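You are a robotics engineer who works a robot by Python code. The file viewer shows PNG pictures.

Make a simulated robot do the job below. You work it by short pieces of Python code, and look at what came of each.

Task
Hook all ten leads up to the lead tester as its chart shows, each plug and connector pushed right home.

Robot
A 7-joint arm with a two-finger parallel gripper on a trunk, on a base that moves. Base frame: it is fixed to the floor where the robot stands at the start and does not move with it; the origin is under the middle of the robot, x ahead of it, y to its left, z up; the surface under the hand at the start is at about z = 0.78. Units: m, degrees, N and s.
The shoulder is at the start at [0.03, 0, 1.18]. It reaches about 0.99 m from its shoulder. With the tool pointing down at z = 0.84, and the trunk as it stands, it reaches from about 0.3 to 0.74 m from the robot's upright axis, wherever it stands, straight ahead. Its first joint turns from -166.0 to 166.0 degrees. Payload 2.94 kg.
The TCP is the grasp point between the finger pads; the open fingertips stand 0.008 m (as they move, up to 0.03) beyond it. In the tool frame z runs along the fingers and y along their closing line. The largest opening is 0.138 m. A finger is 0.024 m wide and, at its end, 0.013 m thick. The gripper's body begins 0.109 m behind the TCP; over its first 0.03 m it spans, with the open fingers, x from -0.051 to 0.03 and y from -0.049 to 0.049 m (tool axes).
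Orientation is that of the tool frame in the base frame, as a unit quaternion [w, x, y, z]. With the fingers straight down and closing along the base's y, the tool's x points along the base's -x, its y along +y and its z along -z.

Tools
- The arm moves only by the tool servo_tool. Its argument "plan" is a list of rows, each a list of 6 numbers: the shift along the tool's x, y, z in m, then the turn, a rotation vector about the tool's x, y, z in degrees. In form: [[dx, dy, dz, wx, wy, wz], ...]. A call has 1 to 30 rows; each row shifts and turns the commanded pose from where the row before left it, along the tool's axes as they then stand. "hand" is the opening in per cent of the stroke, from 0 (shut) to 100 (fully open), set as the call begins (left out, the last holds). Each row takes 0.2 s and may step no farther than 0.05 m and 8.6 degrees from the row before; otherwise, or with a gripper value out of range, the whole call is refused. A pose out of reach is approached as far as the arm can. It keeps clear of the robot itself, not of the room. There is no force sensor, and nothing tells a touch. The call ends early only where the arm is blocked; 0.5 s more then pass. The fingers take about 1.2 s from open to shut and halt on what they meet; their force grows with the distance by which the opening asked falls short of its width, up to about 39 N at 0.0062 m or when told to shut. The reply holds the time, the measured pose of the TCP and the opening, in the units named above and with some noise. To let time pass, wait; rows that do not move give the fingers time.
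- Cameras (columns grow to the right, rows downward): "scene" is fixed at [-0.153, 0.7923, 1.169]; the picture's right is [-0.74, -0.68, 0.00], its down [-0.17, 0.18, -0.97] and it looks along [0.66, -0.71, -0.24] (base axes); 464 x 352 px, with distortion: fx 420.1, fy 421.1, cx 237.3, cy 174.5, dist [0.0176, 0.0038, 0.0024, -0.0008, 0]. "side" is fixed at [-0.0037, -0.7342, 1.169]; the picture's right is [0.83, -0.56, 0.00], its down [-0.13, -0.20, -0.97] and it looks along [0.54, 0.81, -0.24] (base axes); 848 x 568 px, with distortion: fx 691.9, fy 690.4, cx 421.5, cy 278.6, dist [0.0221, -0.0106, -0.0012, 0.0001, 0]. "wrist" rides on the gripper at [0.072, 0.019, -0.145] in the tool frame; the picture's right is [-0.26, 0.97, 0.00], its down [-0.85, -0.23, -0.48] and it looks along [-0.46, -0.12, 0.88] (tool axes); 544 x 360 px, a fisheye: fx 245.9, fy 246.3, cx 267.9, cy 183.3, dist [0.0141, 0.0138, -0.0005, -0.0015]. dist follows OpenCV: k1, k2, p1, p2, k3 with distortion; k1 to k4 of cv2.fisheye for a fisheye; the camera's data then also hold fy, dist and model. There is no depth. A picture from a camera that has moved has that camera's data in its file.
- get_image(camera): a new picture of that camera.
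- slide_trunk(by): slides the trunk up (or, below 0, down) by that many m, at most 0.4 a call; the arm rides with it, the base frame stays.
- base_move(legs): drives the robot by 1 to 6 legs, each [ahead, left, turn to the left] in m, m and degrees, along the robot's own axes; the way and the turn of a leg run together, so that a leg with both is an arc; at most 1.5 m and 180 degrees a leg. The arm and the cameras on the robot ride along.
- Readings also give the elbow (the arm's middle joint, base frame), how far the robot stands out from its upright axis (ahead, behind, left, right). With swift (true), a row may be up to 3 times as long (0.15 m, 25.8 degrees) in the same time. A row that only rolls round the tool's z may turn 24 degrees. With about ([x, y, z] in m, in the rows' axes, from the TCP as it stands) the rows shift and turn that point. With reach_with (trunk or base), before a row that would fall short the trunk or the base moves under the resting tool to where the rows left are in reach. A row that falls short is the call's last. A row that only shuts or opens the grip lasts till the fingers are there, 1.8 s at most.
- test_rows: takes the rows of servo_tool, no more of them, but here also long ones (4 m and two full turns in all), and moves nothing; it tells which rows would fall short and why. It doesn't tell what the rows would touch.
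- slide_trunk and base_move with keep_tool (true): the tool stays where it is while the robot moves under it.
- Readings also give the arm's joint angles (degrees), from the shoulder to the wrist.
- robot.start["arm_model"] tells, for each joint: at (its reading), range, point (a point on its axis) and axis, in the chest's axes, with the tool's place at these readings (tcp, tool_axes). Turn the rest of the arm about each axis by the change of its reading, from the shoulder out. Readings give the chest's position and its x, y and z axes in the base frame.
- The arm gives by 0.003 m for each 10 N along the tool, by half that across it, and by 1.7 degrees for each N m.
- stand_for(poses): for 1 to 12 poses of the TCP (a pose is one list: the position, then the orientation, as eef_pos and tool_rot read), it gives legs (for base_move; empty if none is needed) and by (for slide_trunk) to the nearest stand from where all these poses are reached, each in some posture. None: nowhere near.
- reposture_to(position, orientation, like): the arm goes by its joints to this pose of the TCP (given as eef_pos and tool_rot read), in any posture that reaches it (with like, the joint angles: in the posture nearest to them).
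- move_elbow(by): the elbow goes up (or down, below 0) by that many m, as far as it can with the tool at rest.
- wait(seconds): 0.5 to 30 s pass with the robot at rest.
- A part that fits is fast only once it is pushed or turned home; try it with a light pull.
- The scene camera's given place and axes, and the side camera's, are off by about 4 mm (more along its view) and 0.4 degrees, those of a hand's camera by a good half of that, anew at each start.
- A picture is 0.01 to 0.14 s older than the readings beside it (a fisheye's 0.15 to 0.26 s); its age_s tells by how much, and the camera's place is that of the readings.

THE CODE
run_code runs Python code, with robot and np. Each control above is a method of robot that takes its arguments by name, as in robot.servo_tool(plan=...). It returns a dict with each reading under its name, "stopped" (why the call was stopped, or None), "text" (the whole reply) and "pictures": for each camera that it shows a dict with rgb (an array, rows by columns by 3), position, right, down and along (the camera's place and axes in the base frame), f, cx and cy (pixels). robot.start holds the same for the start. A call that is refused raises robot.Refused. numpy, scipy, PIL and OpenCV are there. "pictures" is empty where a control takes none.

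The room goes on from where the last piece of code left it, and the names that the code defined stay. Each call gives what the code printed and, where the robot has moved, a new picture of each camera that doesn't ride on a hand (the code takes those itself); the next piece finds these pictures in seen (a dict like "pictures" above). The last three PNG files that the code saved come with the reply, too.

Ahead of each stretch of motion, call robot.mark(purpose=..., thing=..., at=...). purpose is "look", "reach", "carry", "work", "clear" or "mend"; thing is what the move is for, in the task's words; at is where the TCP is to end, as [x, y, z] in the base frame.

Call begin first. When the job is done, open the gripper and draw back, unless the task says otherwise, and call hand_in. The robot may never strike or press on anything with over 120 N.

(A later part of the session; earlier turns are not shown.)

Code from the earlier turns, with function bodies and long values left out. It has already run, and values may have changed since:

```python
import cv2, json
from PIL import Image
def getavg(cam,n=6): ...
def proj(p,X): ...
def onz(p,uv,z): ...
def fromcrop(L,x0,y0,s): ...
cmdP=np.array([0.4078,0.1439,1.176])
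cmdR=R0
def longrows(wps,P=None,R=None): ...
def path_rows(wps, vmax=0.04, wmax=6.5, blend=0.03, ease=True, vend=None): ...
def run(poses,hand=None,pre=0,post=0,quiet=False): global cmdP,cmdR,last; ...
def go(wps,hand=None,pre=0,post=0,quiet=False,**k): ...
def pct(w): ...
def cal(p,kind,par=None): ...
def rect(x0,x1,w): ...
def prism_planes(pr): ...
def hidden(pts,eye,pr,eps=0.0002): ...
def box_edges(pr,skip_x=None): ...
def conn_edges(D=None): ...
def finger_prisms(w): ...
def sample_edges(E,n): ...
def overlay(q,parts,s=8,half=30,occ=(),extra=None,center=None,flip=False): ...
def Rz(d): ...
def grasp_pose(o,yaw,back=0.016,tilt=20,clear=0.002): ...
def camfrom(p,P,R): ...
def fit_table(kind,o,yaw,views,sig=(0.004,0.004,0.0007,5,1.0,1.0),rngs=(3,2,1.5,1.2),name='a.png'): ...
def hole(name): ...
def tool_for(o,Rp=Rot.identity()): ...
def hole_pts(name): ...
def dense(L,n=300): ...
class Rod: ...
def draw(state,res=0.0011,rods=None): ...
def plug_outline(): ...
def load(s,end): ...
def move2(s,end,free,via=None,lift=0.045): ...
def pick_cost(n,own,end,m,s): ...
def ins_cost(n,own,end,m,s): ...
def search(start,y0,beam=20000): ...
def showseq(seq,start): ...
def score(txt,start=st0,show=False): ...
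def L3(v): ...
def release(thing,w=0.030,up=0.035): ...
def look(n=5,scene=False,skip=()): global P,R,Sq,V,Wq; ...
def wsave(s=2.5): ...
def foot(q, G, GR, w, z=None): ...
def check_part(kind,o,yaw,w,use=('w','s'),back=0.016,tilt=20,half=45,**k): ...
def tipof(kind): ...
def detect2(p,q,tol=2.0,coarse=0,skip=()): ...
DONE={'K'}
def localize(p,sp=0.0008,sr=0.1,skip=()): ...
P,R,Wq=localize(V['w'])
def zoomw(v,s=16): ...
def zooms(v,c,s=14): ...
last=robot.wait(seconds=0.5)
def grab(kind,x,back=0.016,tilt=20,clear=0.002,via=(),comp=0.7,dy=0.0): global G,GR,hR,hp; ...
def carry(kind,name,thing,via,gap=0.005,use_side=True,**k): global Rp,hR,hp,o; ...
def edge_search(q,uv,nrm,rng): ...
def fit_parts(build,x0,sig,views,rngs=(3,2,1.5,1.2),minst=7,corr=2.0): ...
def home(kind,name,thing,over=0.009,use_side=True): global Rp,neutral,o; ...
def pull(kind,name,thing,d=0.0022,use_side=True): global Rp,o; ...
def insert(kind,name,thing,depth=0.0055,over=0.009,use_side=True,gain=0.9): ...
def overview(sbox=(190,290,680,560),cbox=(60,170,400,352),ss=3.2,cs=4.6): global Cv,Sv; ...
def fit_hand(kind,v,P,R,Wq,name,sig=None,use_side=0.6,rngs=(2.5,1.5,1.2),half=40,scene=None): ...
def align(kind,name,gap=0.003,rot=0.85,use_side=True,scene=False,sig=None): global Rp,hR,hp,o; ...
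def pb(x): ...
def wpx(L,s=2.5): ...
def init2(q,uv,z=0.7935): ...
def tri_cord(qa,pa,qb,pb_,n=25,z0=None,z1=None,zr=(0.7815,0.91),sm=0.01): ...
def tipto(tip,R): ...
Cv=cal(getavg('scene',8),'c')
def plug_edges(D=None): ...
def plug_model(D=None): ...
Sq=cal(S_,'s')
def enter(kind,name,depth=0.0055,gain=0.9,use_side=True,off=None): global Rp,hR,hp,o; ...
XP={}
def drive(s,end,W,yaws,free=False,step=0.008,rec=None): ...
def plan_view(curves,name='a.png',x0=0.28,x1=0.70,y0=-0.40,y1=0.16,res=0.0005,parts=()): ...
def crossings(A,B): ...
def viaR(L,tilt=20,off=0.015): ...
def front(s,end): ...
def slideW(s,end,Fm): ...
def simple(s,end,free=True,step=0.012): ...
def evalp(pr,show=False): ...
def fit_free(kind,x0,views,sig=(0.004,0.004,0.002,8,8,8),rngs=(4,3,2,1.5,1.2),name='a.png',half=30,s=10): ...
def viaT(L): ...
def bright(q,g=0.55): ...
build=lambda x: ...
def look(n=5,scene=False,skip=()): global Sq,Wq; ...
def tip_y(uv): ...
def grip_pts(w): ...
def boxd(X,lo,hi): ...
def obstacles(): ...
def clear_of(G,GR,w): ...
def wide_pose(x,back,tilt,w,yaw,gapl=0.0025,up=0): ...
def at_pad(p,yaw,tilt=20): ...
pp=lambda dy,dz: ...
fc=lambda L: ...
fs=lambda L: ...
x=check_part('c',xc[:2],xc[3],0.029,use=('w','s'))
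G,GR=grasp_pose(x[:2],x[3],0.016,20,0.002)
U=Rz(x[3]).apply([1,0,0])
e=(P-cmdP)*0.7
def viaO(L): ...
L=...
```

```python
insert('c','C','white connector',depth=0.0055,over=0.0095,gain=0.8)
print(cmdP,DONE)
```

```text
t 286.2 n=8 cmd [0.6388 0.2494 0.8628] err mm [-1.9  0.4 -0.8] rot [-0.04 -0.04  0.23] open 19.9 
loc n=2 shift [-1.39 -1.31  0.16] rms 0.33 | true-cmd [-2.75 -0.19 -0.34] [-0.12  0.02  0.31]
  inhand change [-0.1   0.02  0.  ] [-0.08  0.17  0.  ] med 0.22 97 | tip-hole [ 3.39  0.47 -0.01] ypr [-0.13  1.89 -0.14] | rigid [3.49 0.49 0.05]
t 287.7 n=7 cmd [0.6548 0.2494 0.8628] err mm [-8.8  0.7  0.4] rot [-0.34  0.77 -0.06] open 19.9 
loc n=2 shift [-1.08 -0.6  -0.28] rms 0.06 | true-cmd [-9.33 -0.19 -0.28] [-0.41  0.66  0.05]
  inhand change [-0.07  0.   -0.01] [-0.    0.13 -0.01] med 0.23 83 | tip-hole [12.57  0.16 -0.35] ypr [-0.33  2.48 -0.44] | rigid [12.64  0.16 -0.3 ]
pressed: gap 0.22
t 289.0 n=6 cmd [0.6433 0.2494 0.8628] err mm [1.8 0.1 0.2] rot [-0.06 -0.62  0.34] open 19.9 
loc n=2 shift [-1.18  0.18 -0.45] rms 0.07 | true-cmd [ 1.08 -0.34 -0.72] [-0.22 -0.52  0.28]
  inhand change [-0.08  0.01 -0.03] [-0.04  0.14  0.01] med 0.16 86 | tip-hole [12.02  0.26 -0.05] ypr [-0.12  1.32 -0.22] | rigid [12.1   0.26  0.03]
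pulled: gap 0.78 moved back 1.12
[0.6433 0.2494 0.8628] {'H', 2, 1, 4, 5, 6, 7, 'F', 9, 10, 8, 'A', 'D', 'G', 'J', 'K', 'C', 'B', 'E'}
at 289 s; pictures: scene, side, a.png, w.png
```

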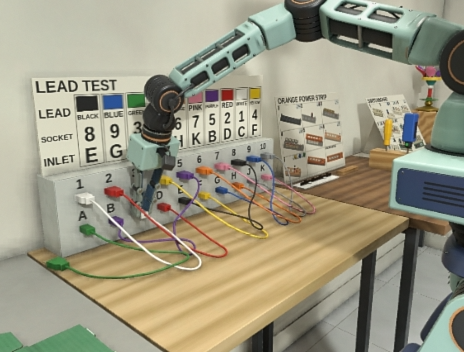

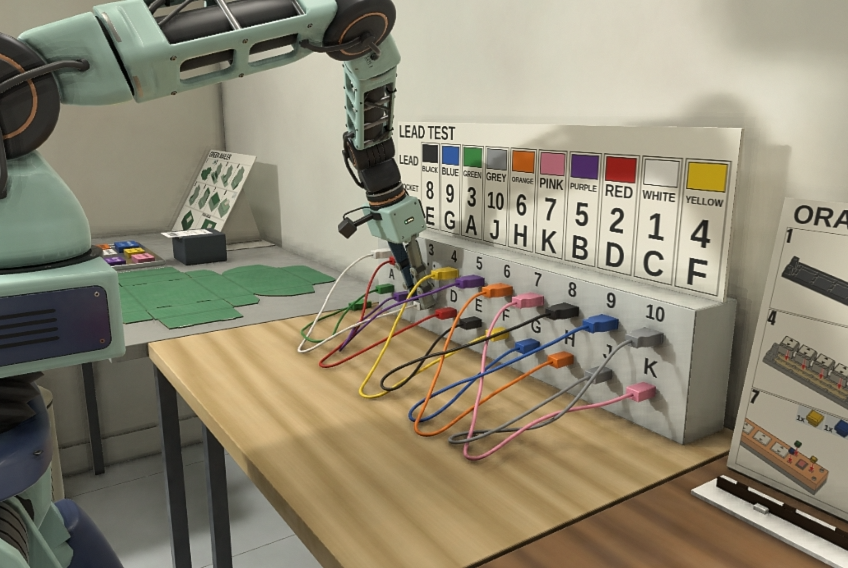

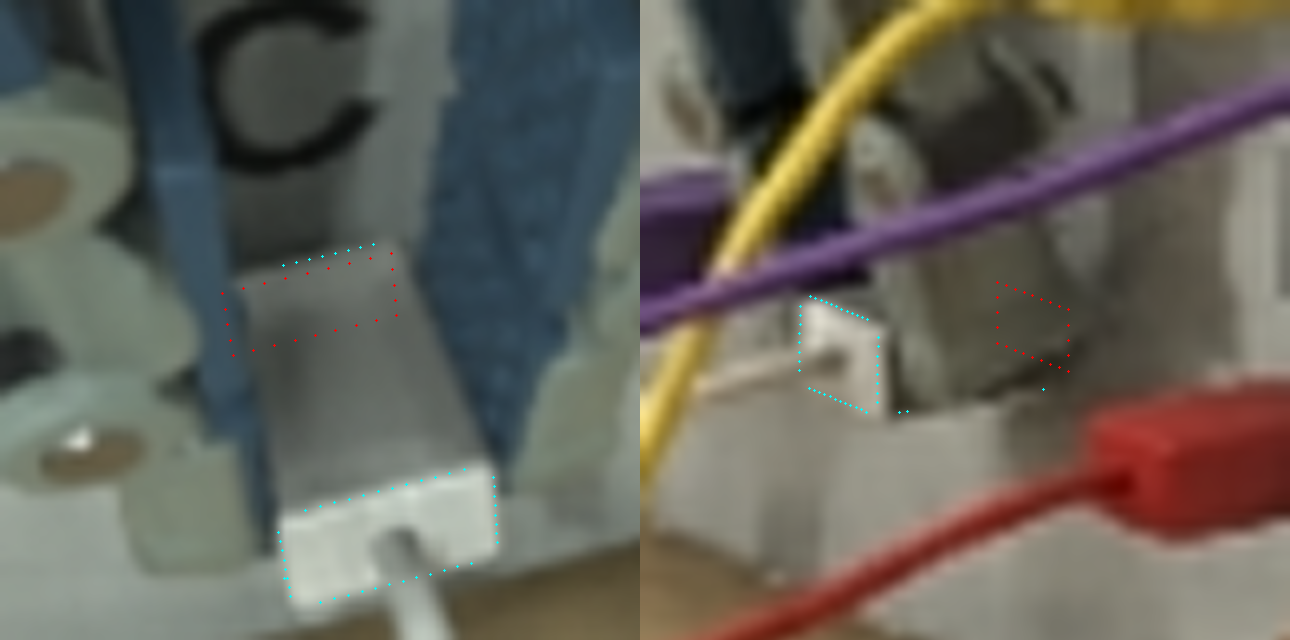

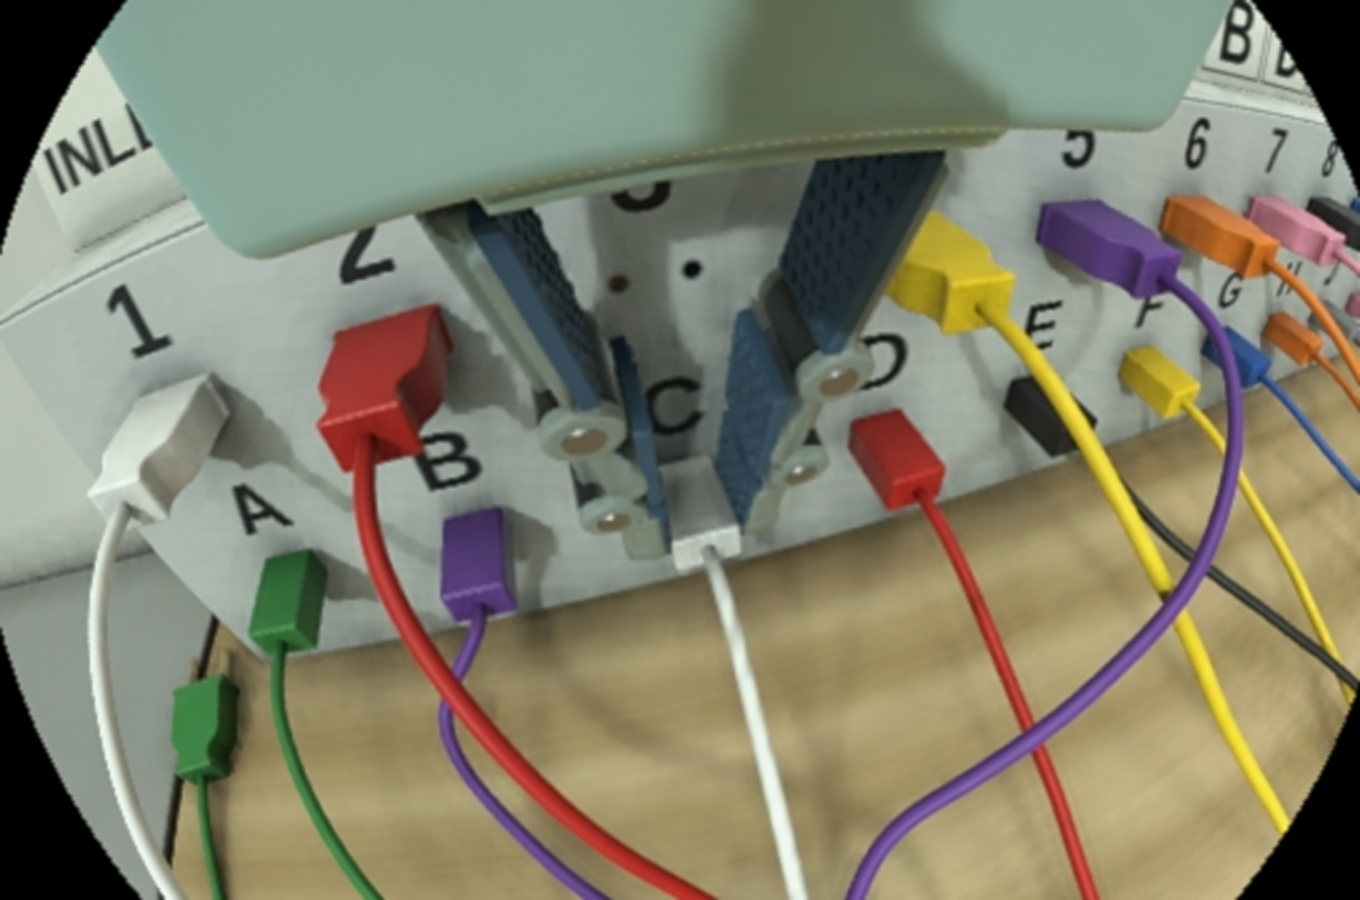

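```python
overview(sbox=(260,245,470,375),cbox=(20,185,230,305),ss=6.8,cs=7)
occ=[(P,R,finger_prisms(last['opening']))]
o_,yw=init2(Wq,wpx([(197,684),(193,768)]))
xg=fit_table('p',o_,yw,[(Wq,occ,1),(Sv,occ,1),(Cv,occ,1)],name='a.png',sig=(0.006,0.006,0.001,8,3,3),rngs=(4,3,2,1.5,1.2)); XP['green.p']=xg
```

```text
part [0.6571 0.4622 0.7863] yaw,pitch,roll [10.2 -0.8 -1. ] med 0.25 300
at 289 s; pictures: b.png, c.png, a.png
```

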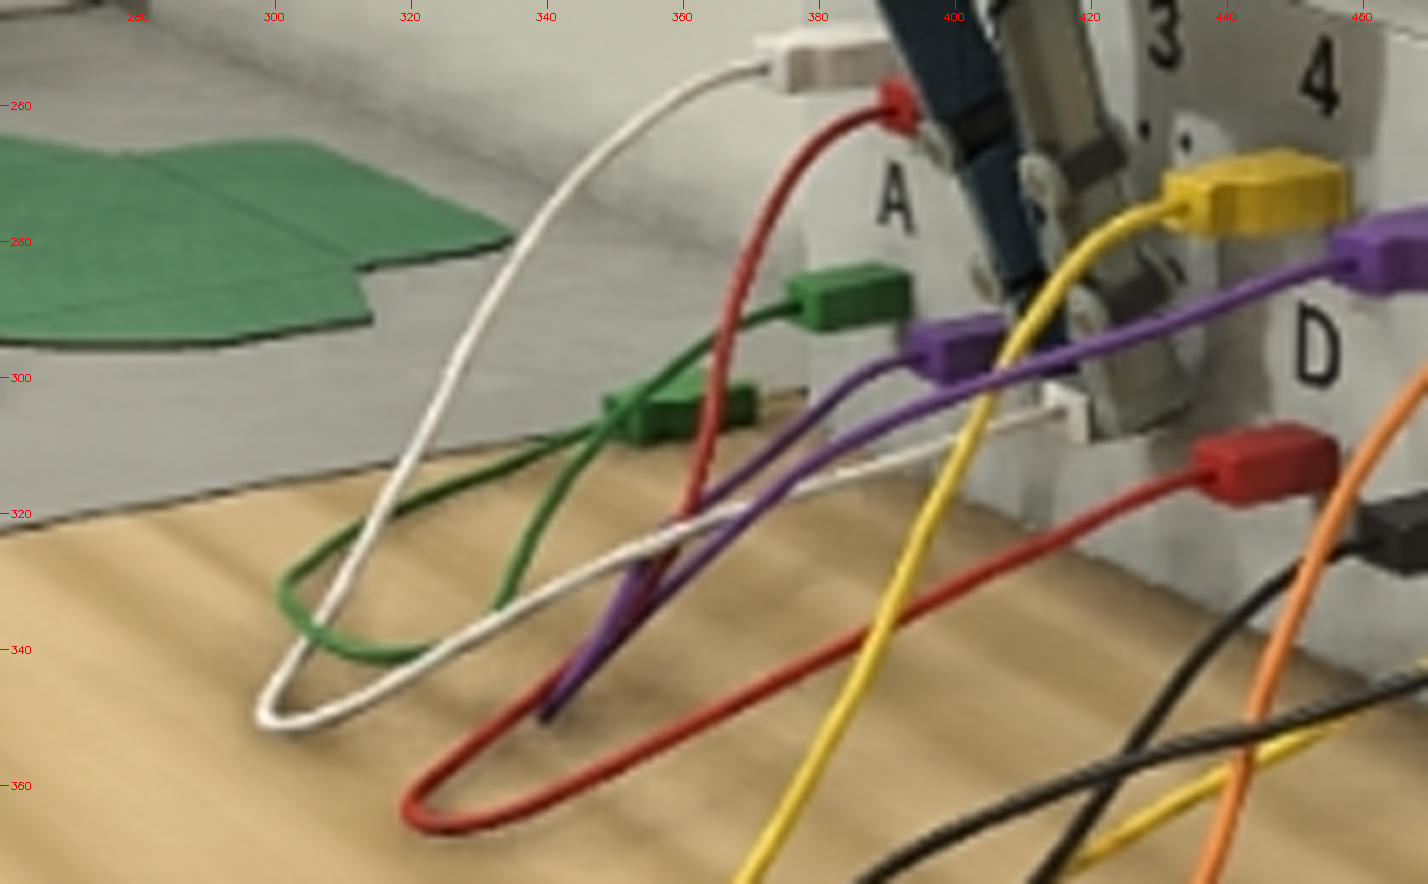

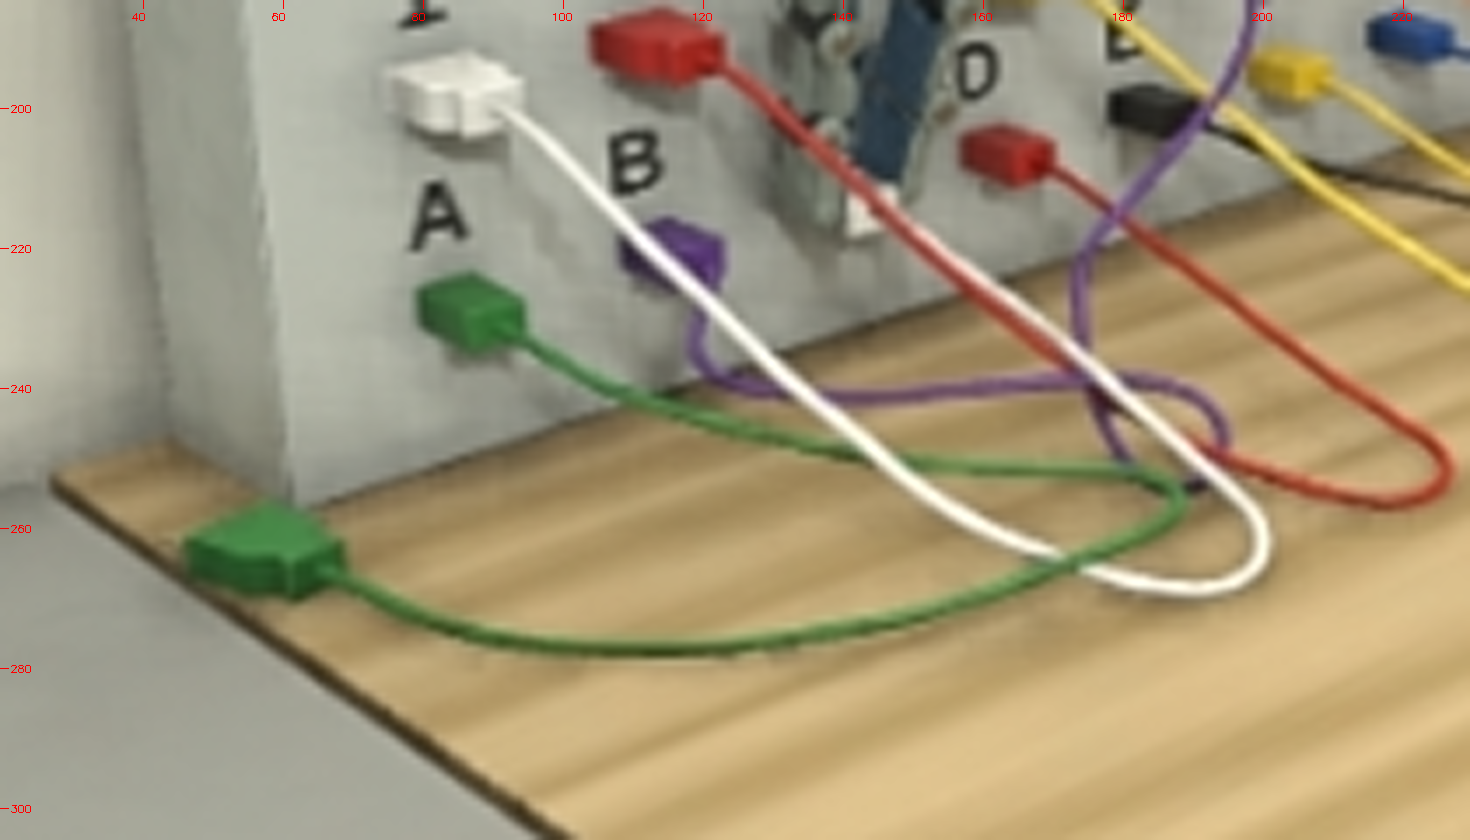

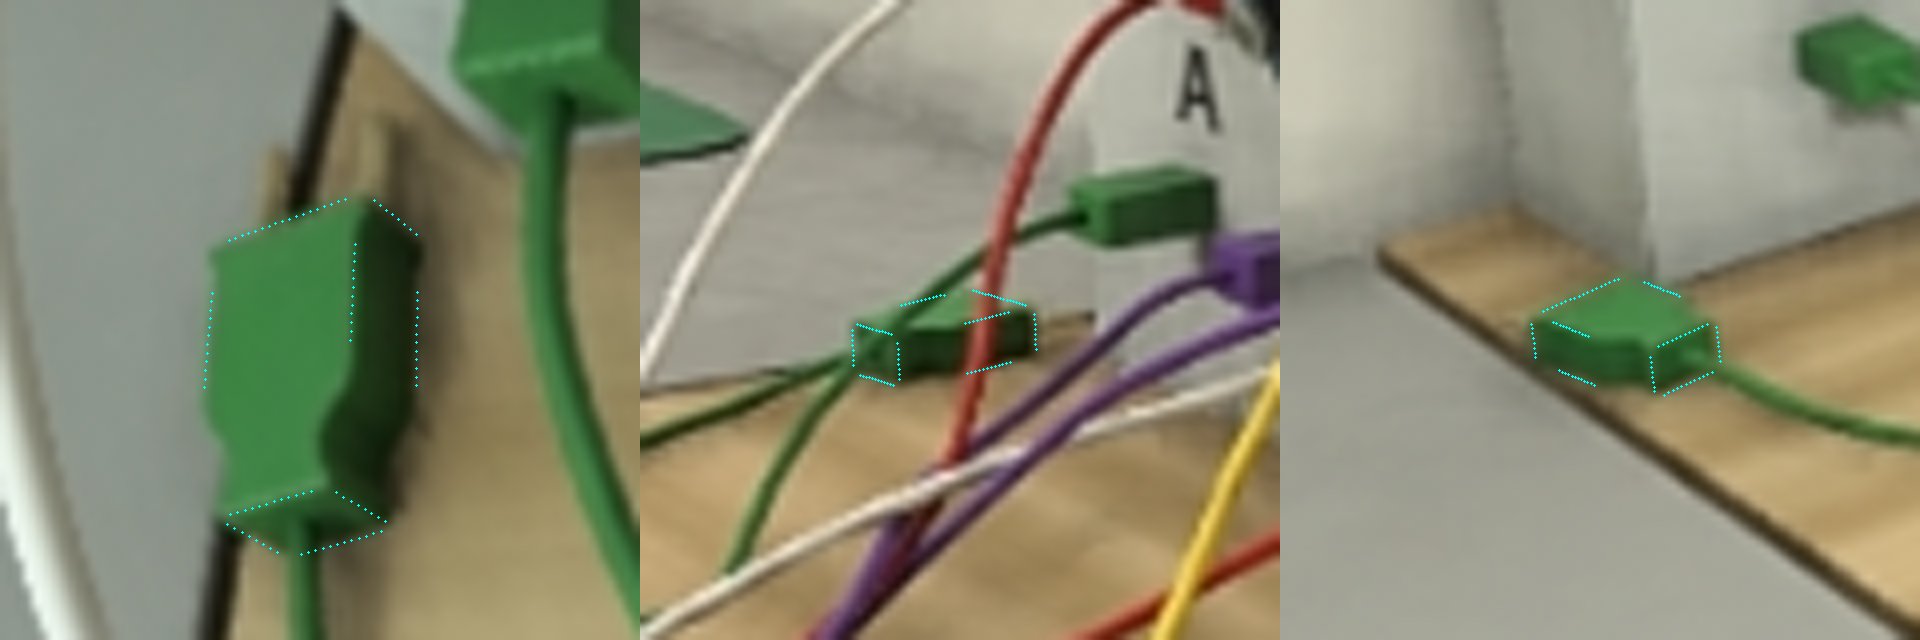

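```python
xg=XP['green.p']
G,GR=grasp_pose(xg[:2],xg[3],0.0165,20,0.0017)
H=G+GR.apply([0,0,-0.008])+[0,0,0.008]
print(clear_of(G,GR,0.036),clear_of(H,GR,0.036),list(obstacles().keys()))
up=cmdP+cmdR.apply([0,0,-0.035])
wps=viaT([((0.612,0.252,0.942),20,0),((0.595,0.445,0.94),20,8)])+[(H+GR.apply([0,0,-0.045]),GR),(H,GR)]
t=robot.test_rows(plan=longrows([(up,cmdR)]+wps+[(G,GR)]))['text']; print(t[:600])
sv=(cmdP,cmdR); cmdP=up
rows=path_rows(wps,vmax=0.04); cmdP,cmdR=sv
print([clear_of(p,r,0.036)[0] for p,r in rows])
```

```text
[(np.float64(12.7), 'face'), (np.float64(19.0), '1t'), (np.float64(21.1), '1')] [(np.float64(15.4), 'face'), (np.float64(20.3), '1t'), (np.float64(21.7), 'A')] ['face', 'H', 'Hr', 2, '2t', '2r', 1, '1t', '1r', 4, '4t', '4r', 5, '5t', '5r', 6, '6t', '6r', 7, '7t', '7r', 'F', 'Fr', 9, '9t', '9r', 10, '10t', '10r', 8, '8t', '8r', 'A', 'Ar', 'D', 'Dr', 'G', 'Gr', 'J', 'Jr', 'K', 'Kr', 'C', 'Cr', 'B', 'Br', 'E', 'Er']
every row is in reach
[(np.float64(15.4), '2'), (np.float64(23.9), '2'), (np.float64(35.6), '2t'), (np.float64(37.2), '2t'), (np.float64(36.7), '2t'), (np.float64(38.0), '1t'), (np.float64(36.6), '1t'), (np.float64(27.2), '1t'), (np.float64(19.1), '1t'), (np.float64(17.9), '1t'), (np.float64(19.1), '1t'), (np.float64(15.4), 'face')]
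at 289 s; pictures: scene, side
```

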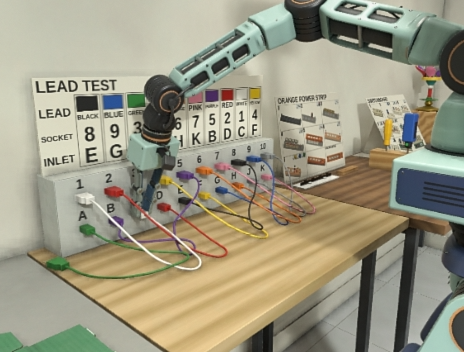

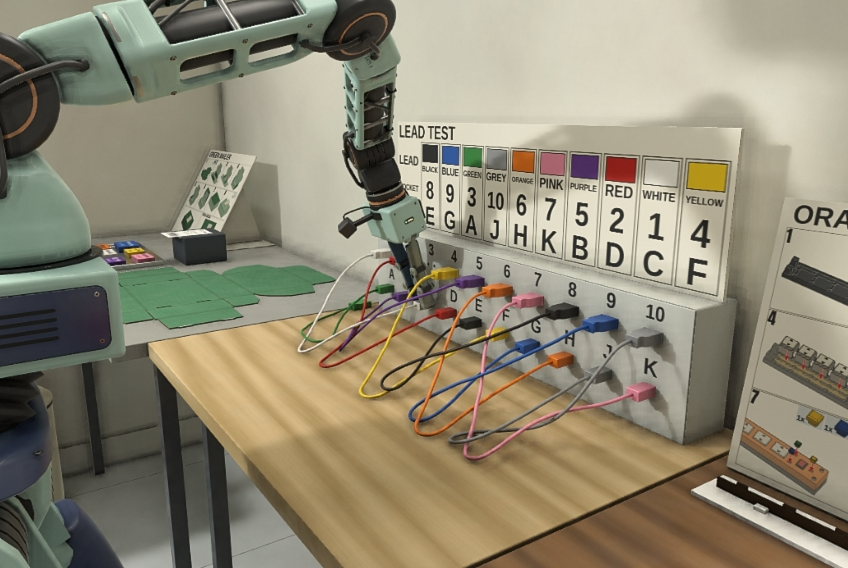

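```python
B=np.array([[a,b,c] for a in np.linspace(-0.053,0.035,12) for b in (-0.053,0.053) for c in np.linspace(-0.19,-0.109,6)]+[[a,b,-0.109] for a in (-0.053,0.035) for b in np.linspace(-0.053,0.053,12)])
X=G+GR.apply(B); d=sorted((round(boxd(X,*v).min()*1000,1),str(k)) for k,v in obstacles().items())[:3]; print(d)
if d[0][0]>5:
    release('white connector',w=0.030,up=0.035)
    robot.mark(purpose='reach',thing='green plug',at=L3(G))
    go(wps,hand=pct(0.037),post=3,vmax=0.04)
    look(); x=check_part('p',xg[:2],xg[3],0.037,use=('w','s'),back=0.0165); wsave()
```

```text
[(np.float64(16.5), '1t'), (np.float64(17.8), 'face'), (np.float64(19.6), '1')]
t 290.5 n=4 cmd [0.6313 0.2494 0.8957] err mm [-0.  -0.3 -0.3] rot [-0.15  0.19  0.21] open 29.9 
t 293.5 n=15 cmd [0.6282 0.457  0.8292] err mm [ 0.8  0.2 -0.2] rot [0.05 0.   0.05] open 36.8 
loc n=1 shift [-0.75 -0.54  0.36] rms 0.02 | true-cmd [ 0.27 -0.64 -0.43] [ 0.03  0.08 -0.13]
part [0.6572 0.4633 0.7866] yaw,pitch,roll [11.3 -0.2  0.2] med 0.31 160
at 294 s; pictures: scene, side, a.png, w.png
```

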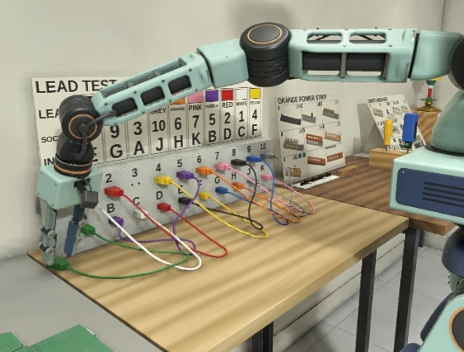

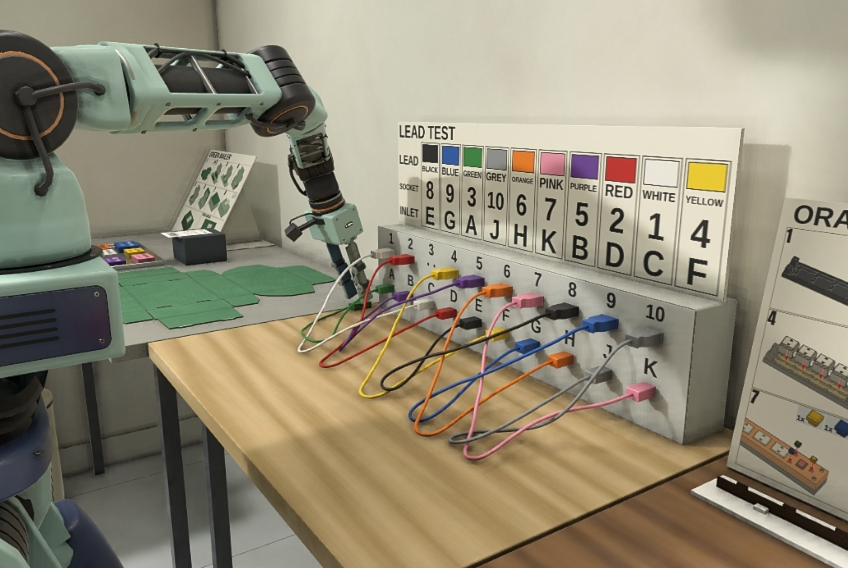

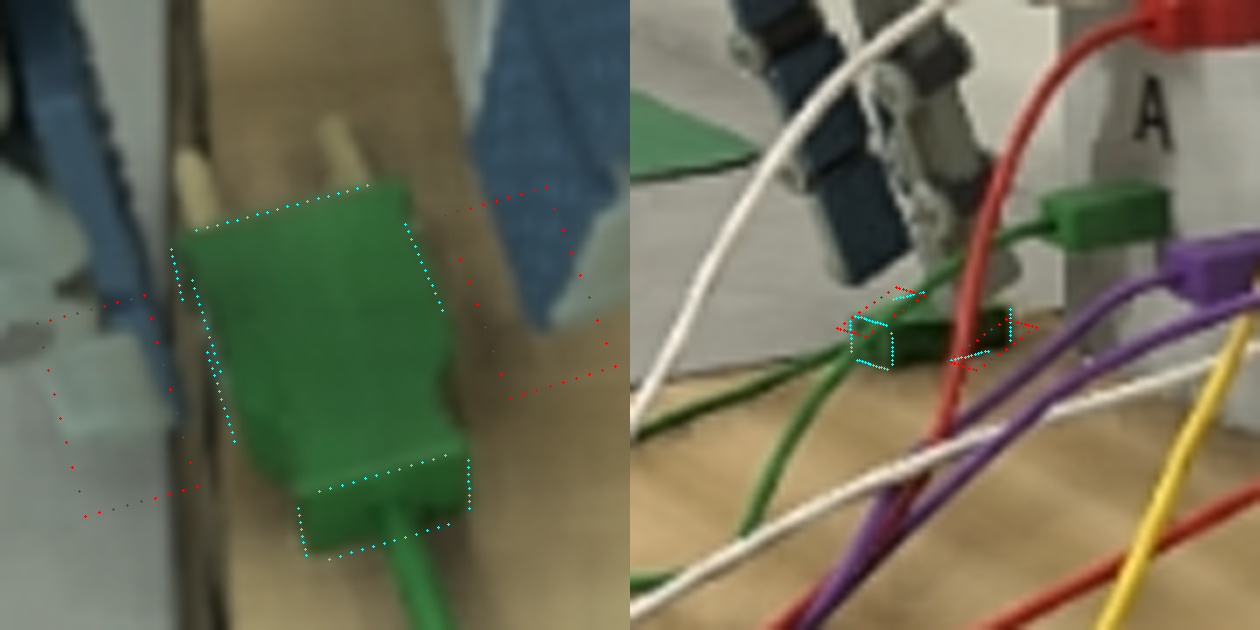

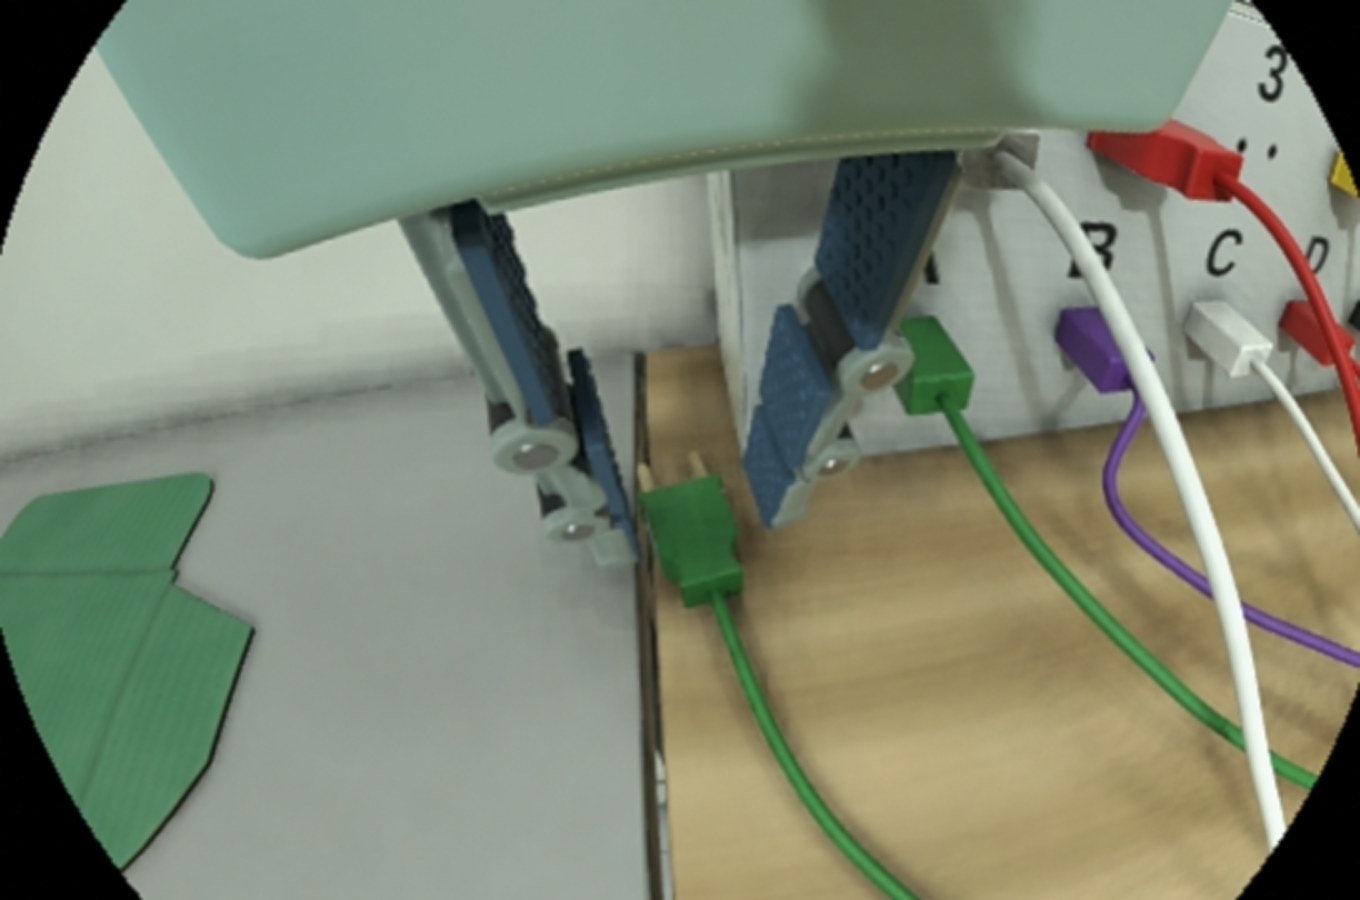

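```python
u=wpx([(254,629)])[0]; us=fromcrop([(374,321)],260,245,6.8)[0]
zs=np.arange(0.77,0.80,0.0005); dd=[np.linalg.norm(proj(Sq,onz(Wq,u,z))[0]-us) for z in zs]; zc=zs[np.argmin(dd)]
print('cardboard corner z',zc,min(dd),onz(Wq,u,zc))
if zc<0.785:
    grab('p',x,back=0.0165,clear=0.002); wsave()
```

```text
cardboard corner z 0.7804999999999989 0.1784953099057246 [[0.617  0.6246 0.7805]]
t 294.3 n=2 cmd [0.6309 0.4585 0.8143] err mm [-0.8 -0.1 -0. ] rot [ 0.03 -0.02 -0.22] open 36.8 
t 295.1 n=1 cmd [0.6309 0.4585 0.8143] err mm [-0.9 -0.1 -0. ] rot [0.07 0.1  0.14] open 27.5 
loc n=1 shift [-1.74 -0.67 -0.04] rms 0.02 | true-cmd [-1.77  0.52 -1.25] [0.03 0.04 0.22]
hp [-0.0176  0.      0.0346]
at 295 s; pictures: scene, side, w.png
```

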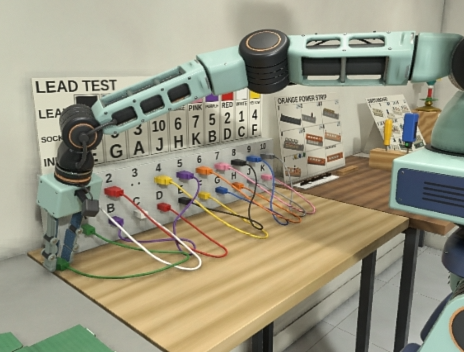

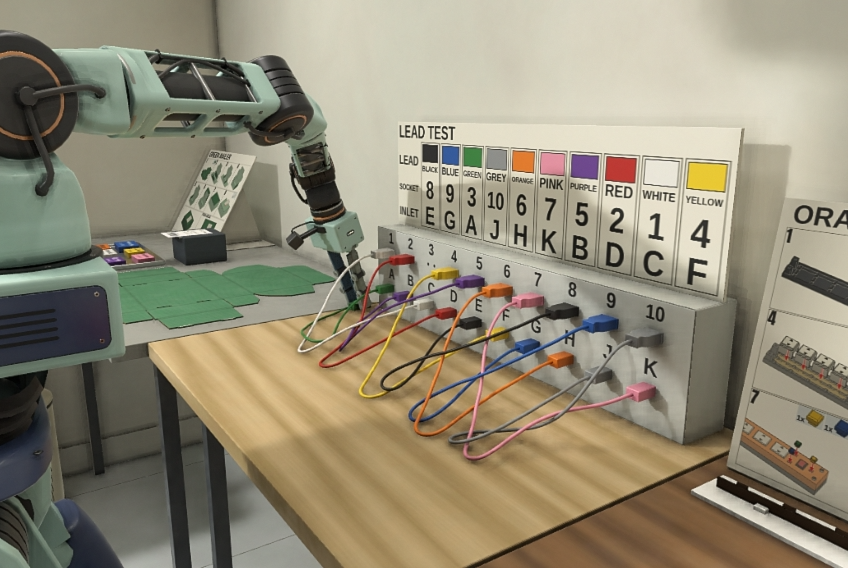

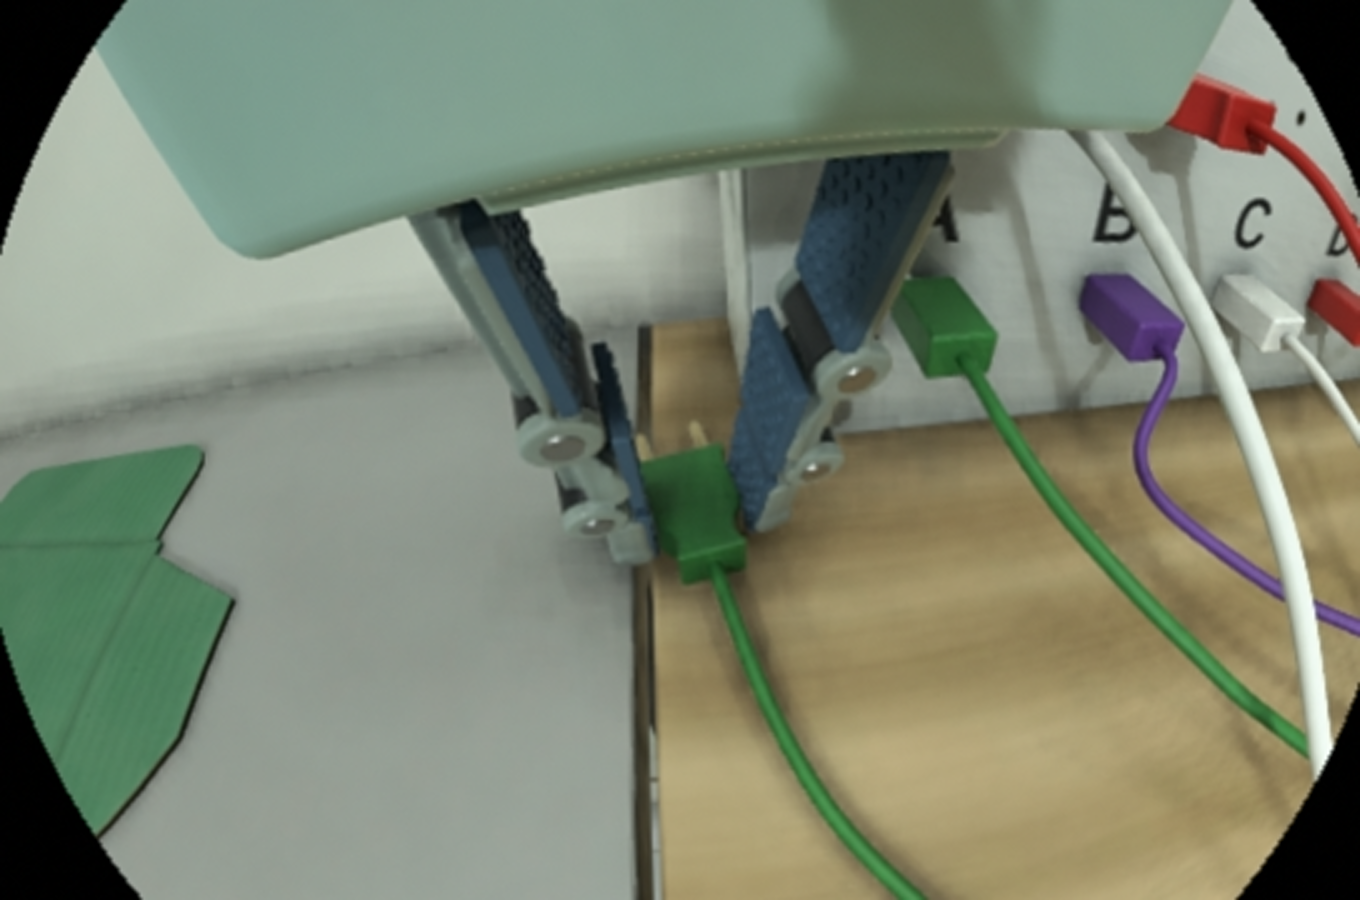

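```python
L=[((0.640,0.460,0.825),11,0.02),((0.597,0.449,0.93),6,0.035),((0.598,0.258,0.934),0,0.03)]
carry('p',3,'green plug',via=lambda Tp,TR:viaO(L),gap=0.005,vmax=0.03)
```

```text
t 299.0 n=19 cmd [0.6179 0.2488 0.9306] err mm [ 0.6 -1.  -0.5] rot [-0.04  0.19  0.23] open 27.5 
loc n=1 shift [ 0.26 -1.65  0.52] rms 0.02 | true-cmd [-0.39 -1.43 -0.71] [-0.01  0.2   0.24]
  inhand change [-0.39  0.01 -0.01] [-0.06  0.6   0.02] med 0.38 88 | tip-hole [-5.87 -1.26 -1.17] ypr [0.17 0.8  0.01] | rigid [-5.48 -1.24 -0.88]
at 299 s; pictures: scene, side, a.png, w.png
```

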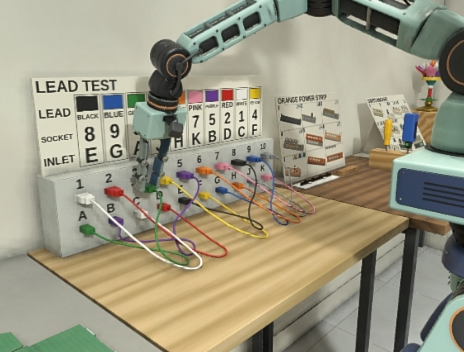

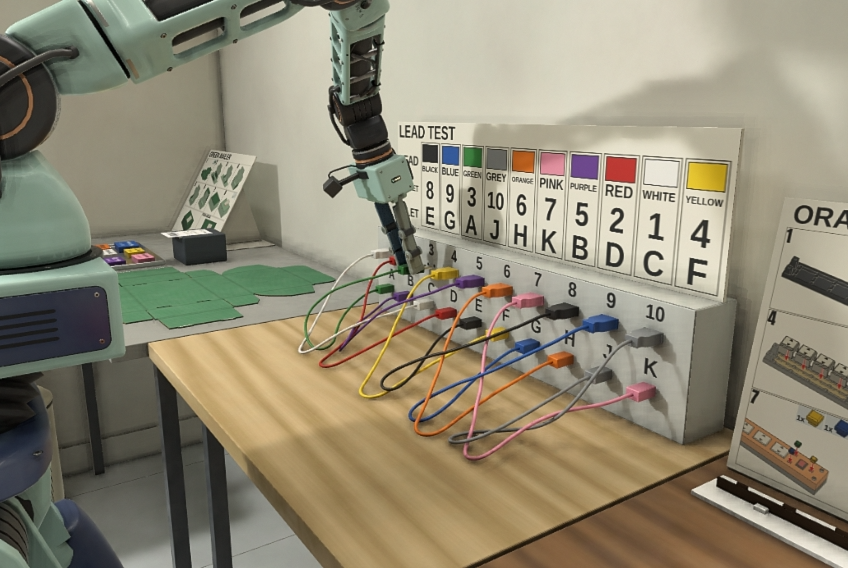

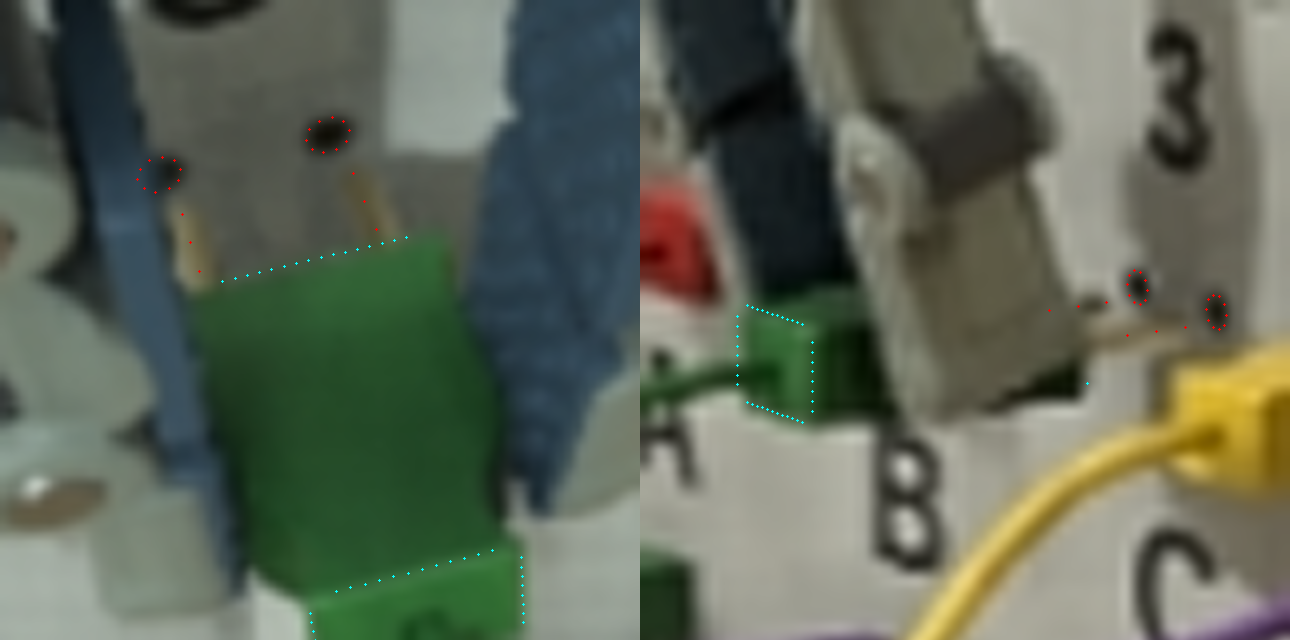

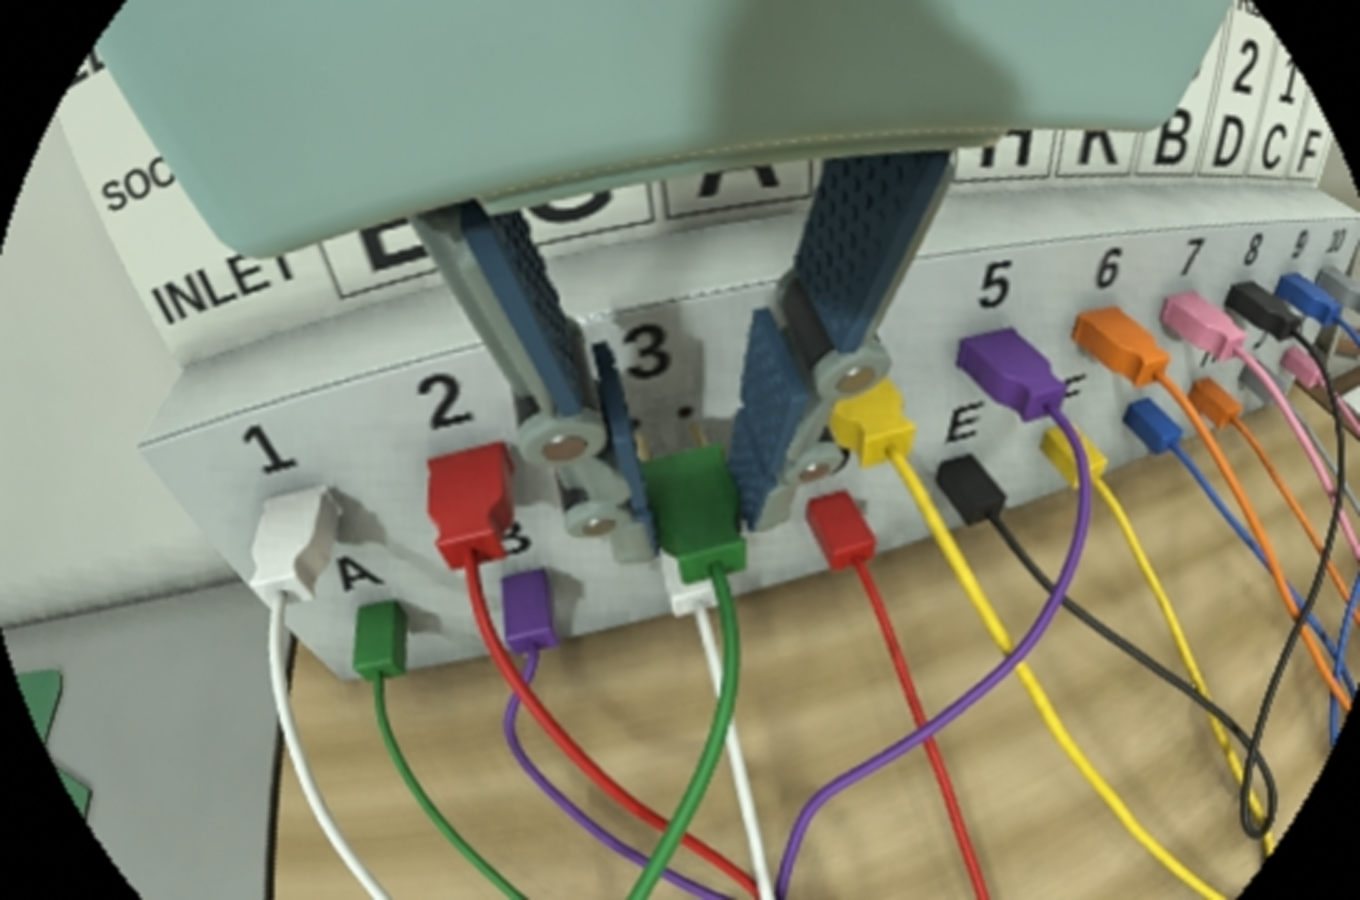

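```python
robot.mark(purpose='work',thing='push the green plug into socket 3',at=[0.642,0.2495,0.9315])
o,Rp=fit_hand('p',V,P,R,Wq,3,use_side=0.9,sig=(0.0012,0.0003,0.0012,0.8,2,0.5))
hp=R.inv().apply(o-P); hR=R.inv()*Rp
e=tipof('p')-hole(3)
newP=cmdP+[-e[0]-0.0028,-e[1]*0.65,-e[2]*0.9]
run([((cmdP+newP)/2,cmdR),(newP,cmdR)],post=4)
look(6); o,Rp=fit_hand('p',V,P,R,Wq,3,use_side=0.8,sig=(0.0007,0.0002,0.0007,0.4,1.0,0.4))
```

```text
inhand change [-0.21 -0.02 -0.73] [-0.08  1.45  0.03] med 0.26 89 | tip-hole [-5.71 -1.29 -2.29] ypr [0.16 1.65 0.02] | rigid [-5.48 -1.24 -0.88]
t 300.3 n=6 cmd [0.6208 0.2496 0.9327] err mm [-0.2 -0.1 -0.8] rot [-0.02  0.19  0.11] open 27.5 
loc n=1 shift [-0.62 -1.55 -0.49] rms 0.02 | true-cmd [ 0.12 -1.02 -2.22] [-0.06  0.09  0.07]
  inhand change [-0.44  0.06  0.28] [-0.17  0.48  0.02] med 0.22 95 | tip-hole [-2.69 -0.23 -1.59] ypr [-0.18  2.03 -0.02] | rigid [-2.24 -0.2  -1.65]
at 300 s; pictures: scene, side, a.png
```

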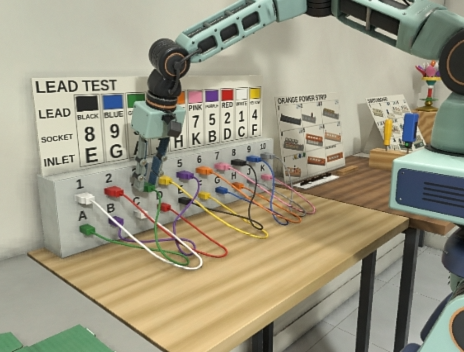

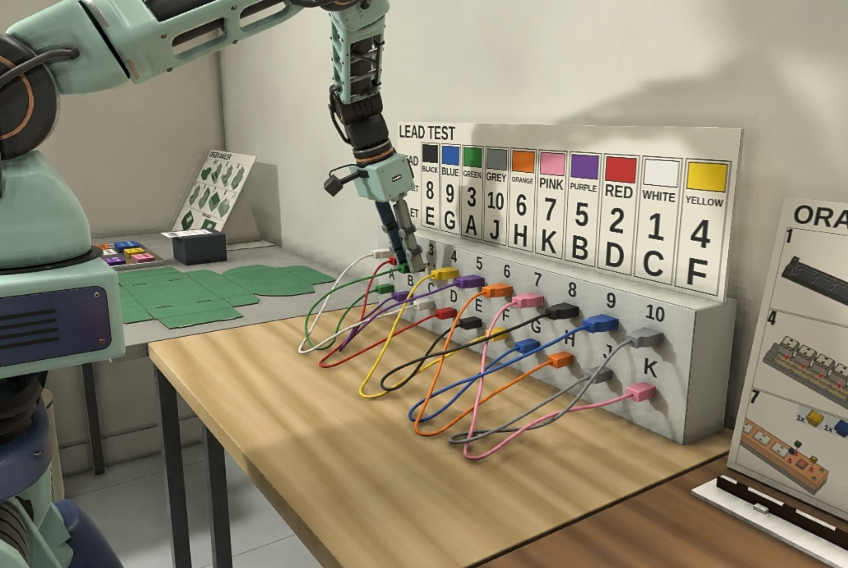

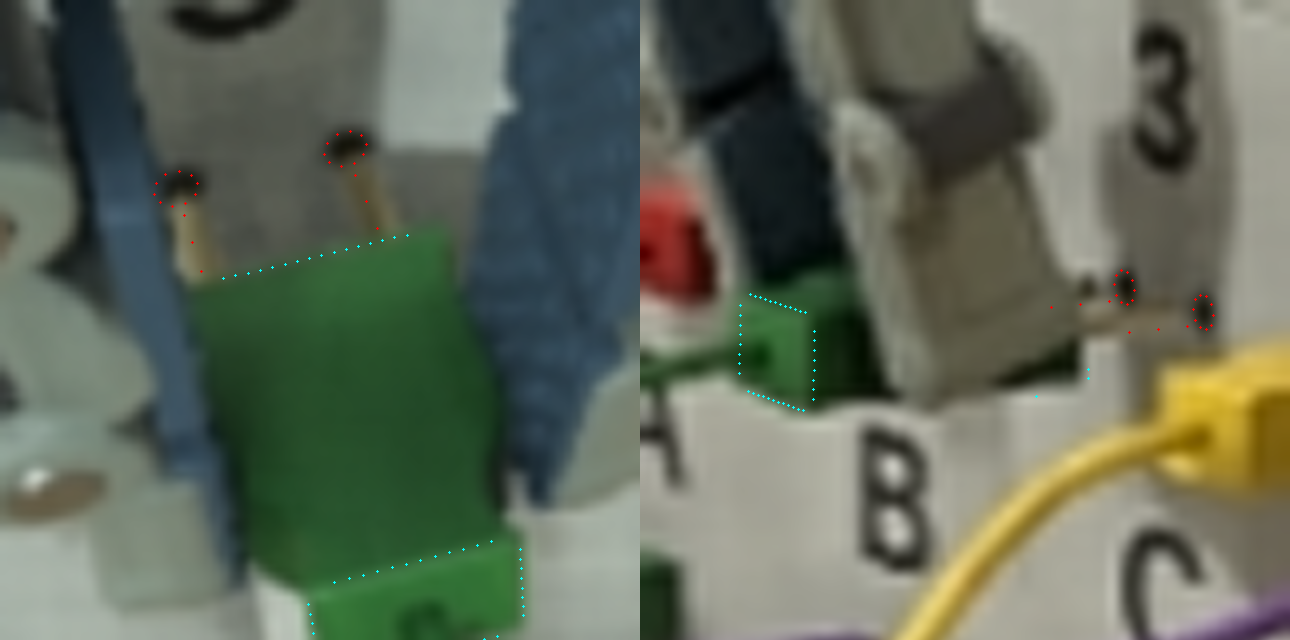

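```python
Sv=cal(getavg('side',12),'s')
h=hole(3); line=np.array([h+[dx,s*0.0095,0] for s in (1,-1) for dx in np.arange(-0.024,0.0001,0.003)])
c=proj(Sv,h[None]-[0.008,0,0])[0]; x0,y0=int(c[0])-16,int(c[1])-11; s=40
im=cv2.resize(Sv['rgb'][y0:y0+22,x0:x0+32].astype(np.uint8),None,fx=s,fy=s,interpolation=cv2.INTER_CUBIC)
for u in proj(Sv,line): cv2.circle(im,(int((u[0]-x0+.5)*s),int((u[1]-y0+.5)*s)),3,(255,0,0),-1)
Image.fromarray(im).save('a.png')
print('px per mm z',np.linalg.norm(proj(Sv,h[None]+[0,0,0.001])[0]-proj(Sv,h[None])[0])*s)
```

```text
px per mm z 22.04081582050103
at 300 s; pictures: a.png
```

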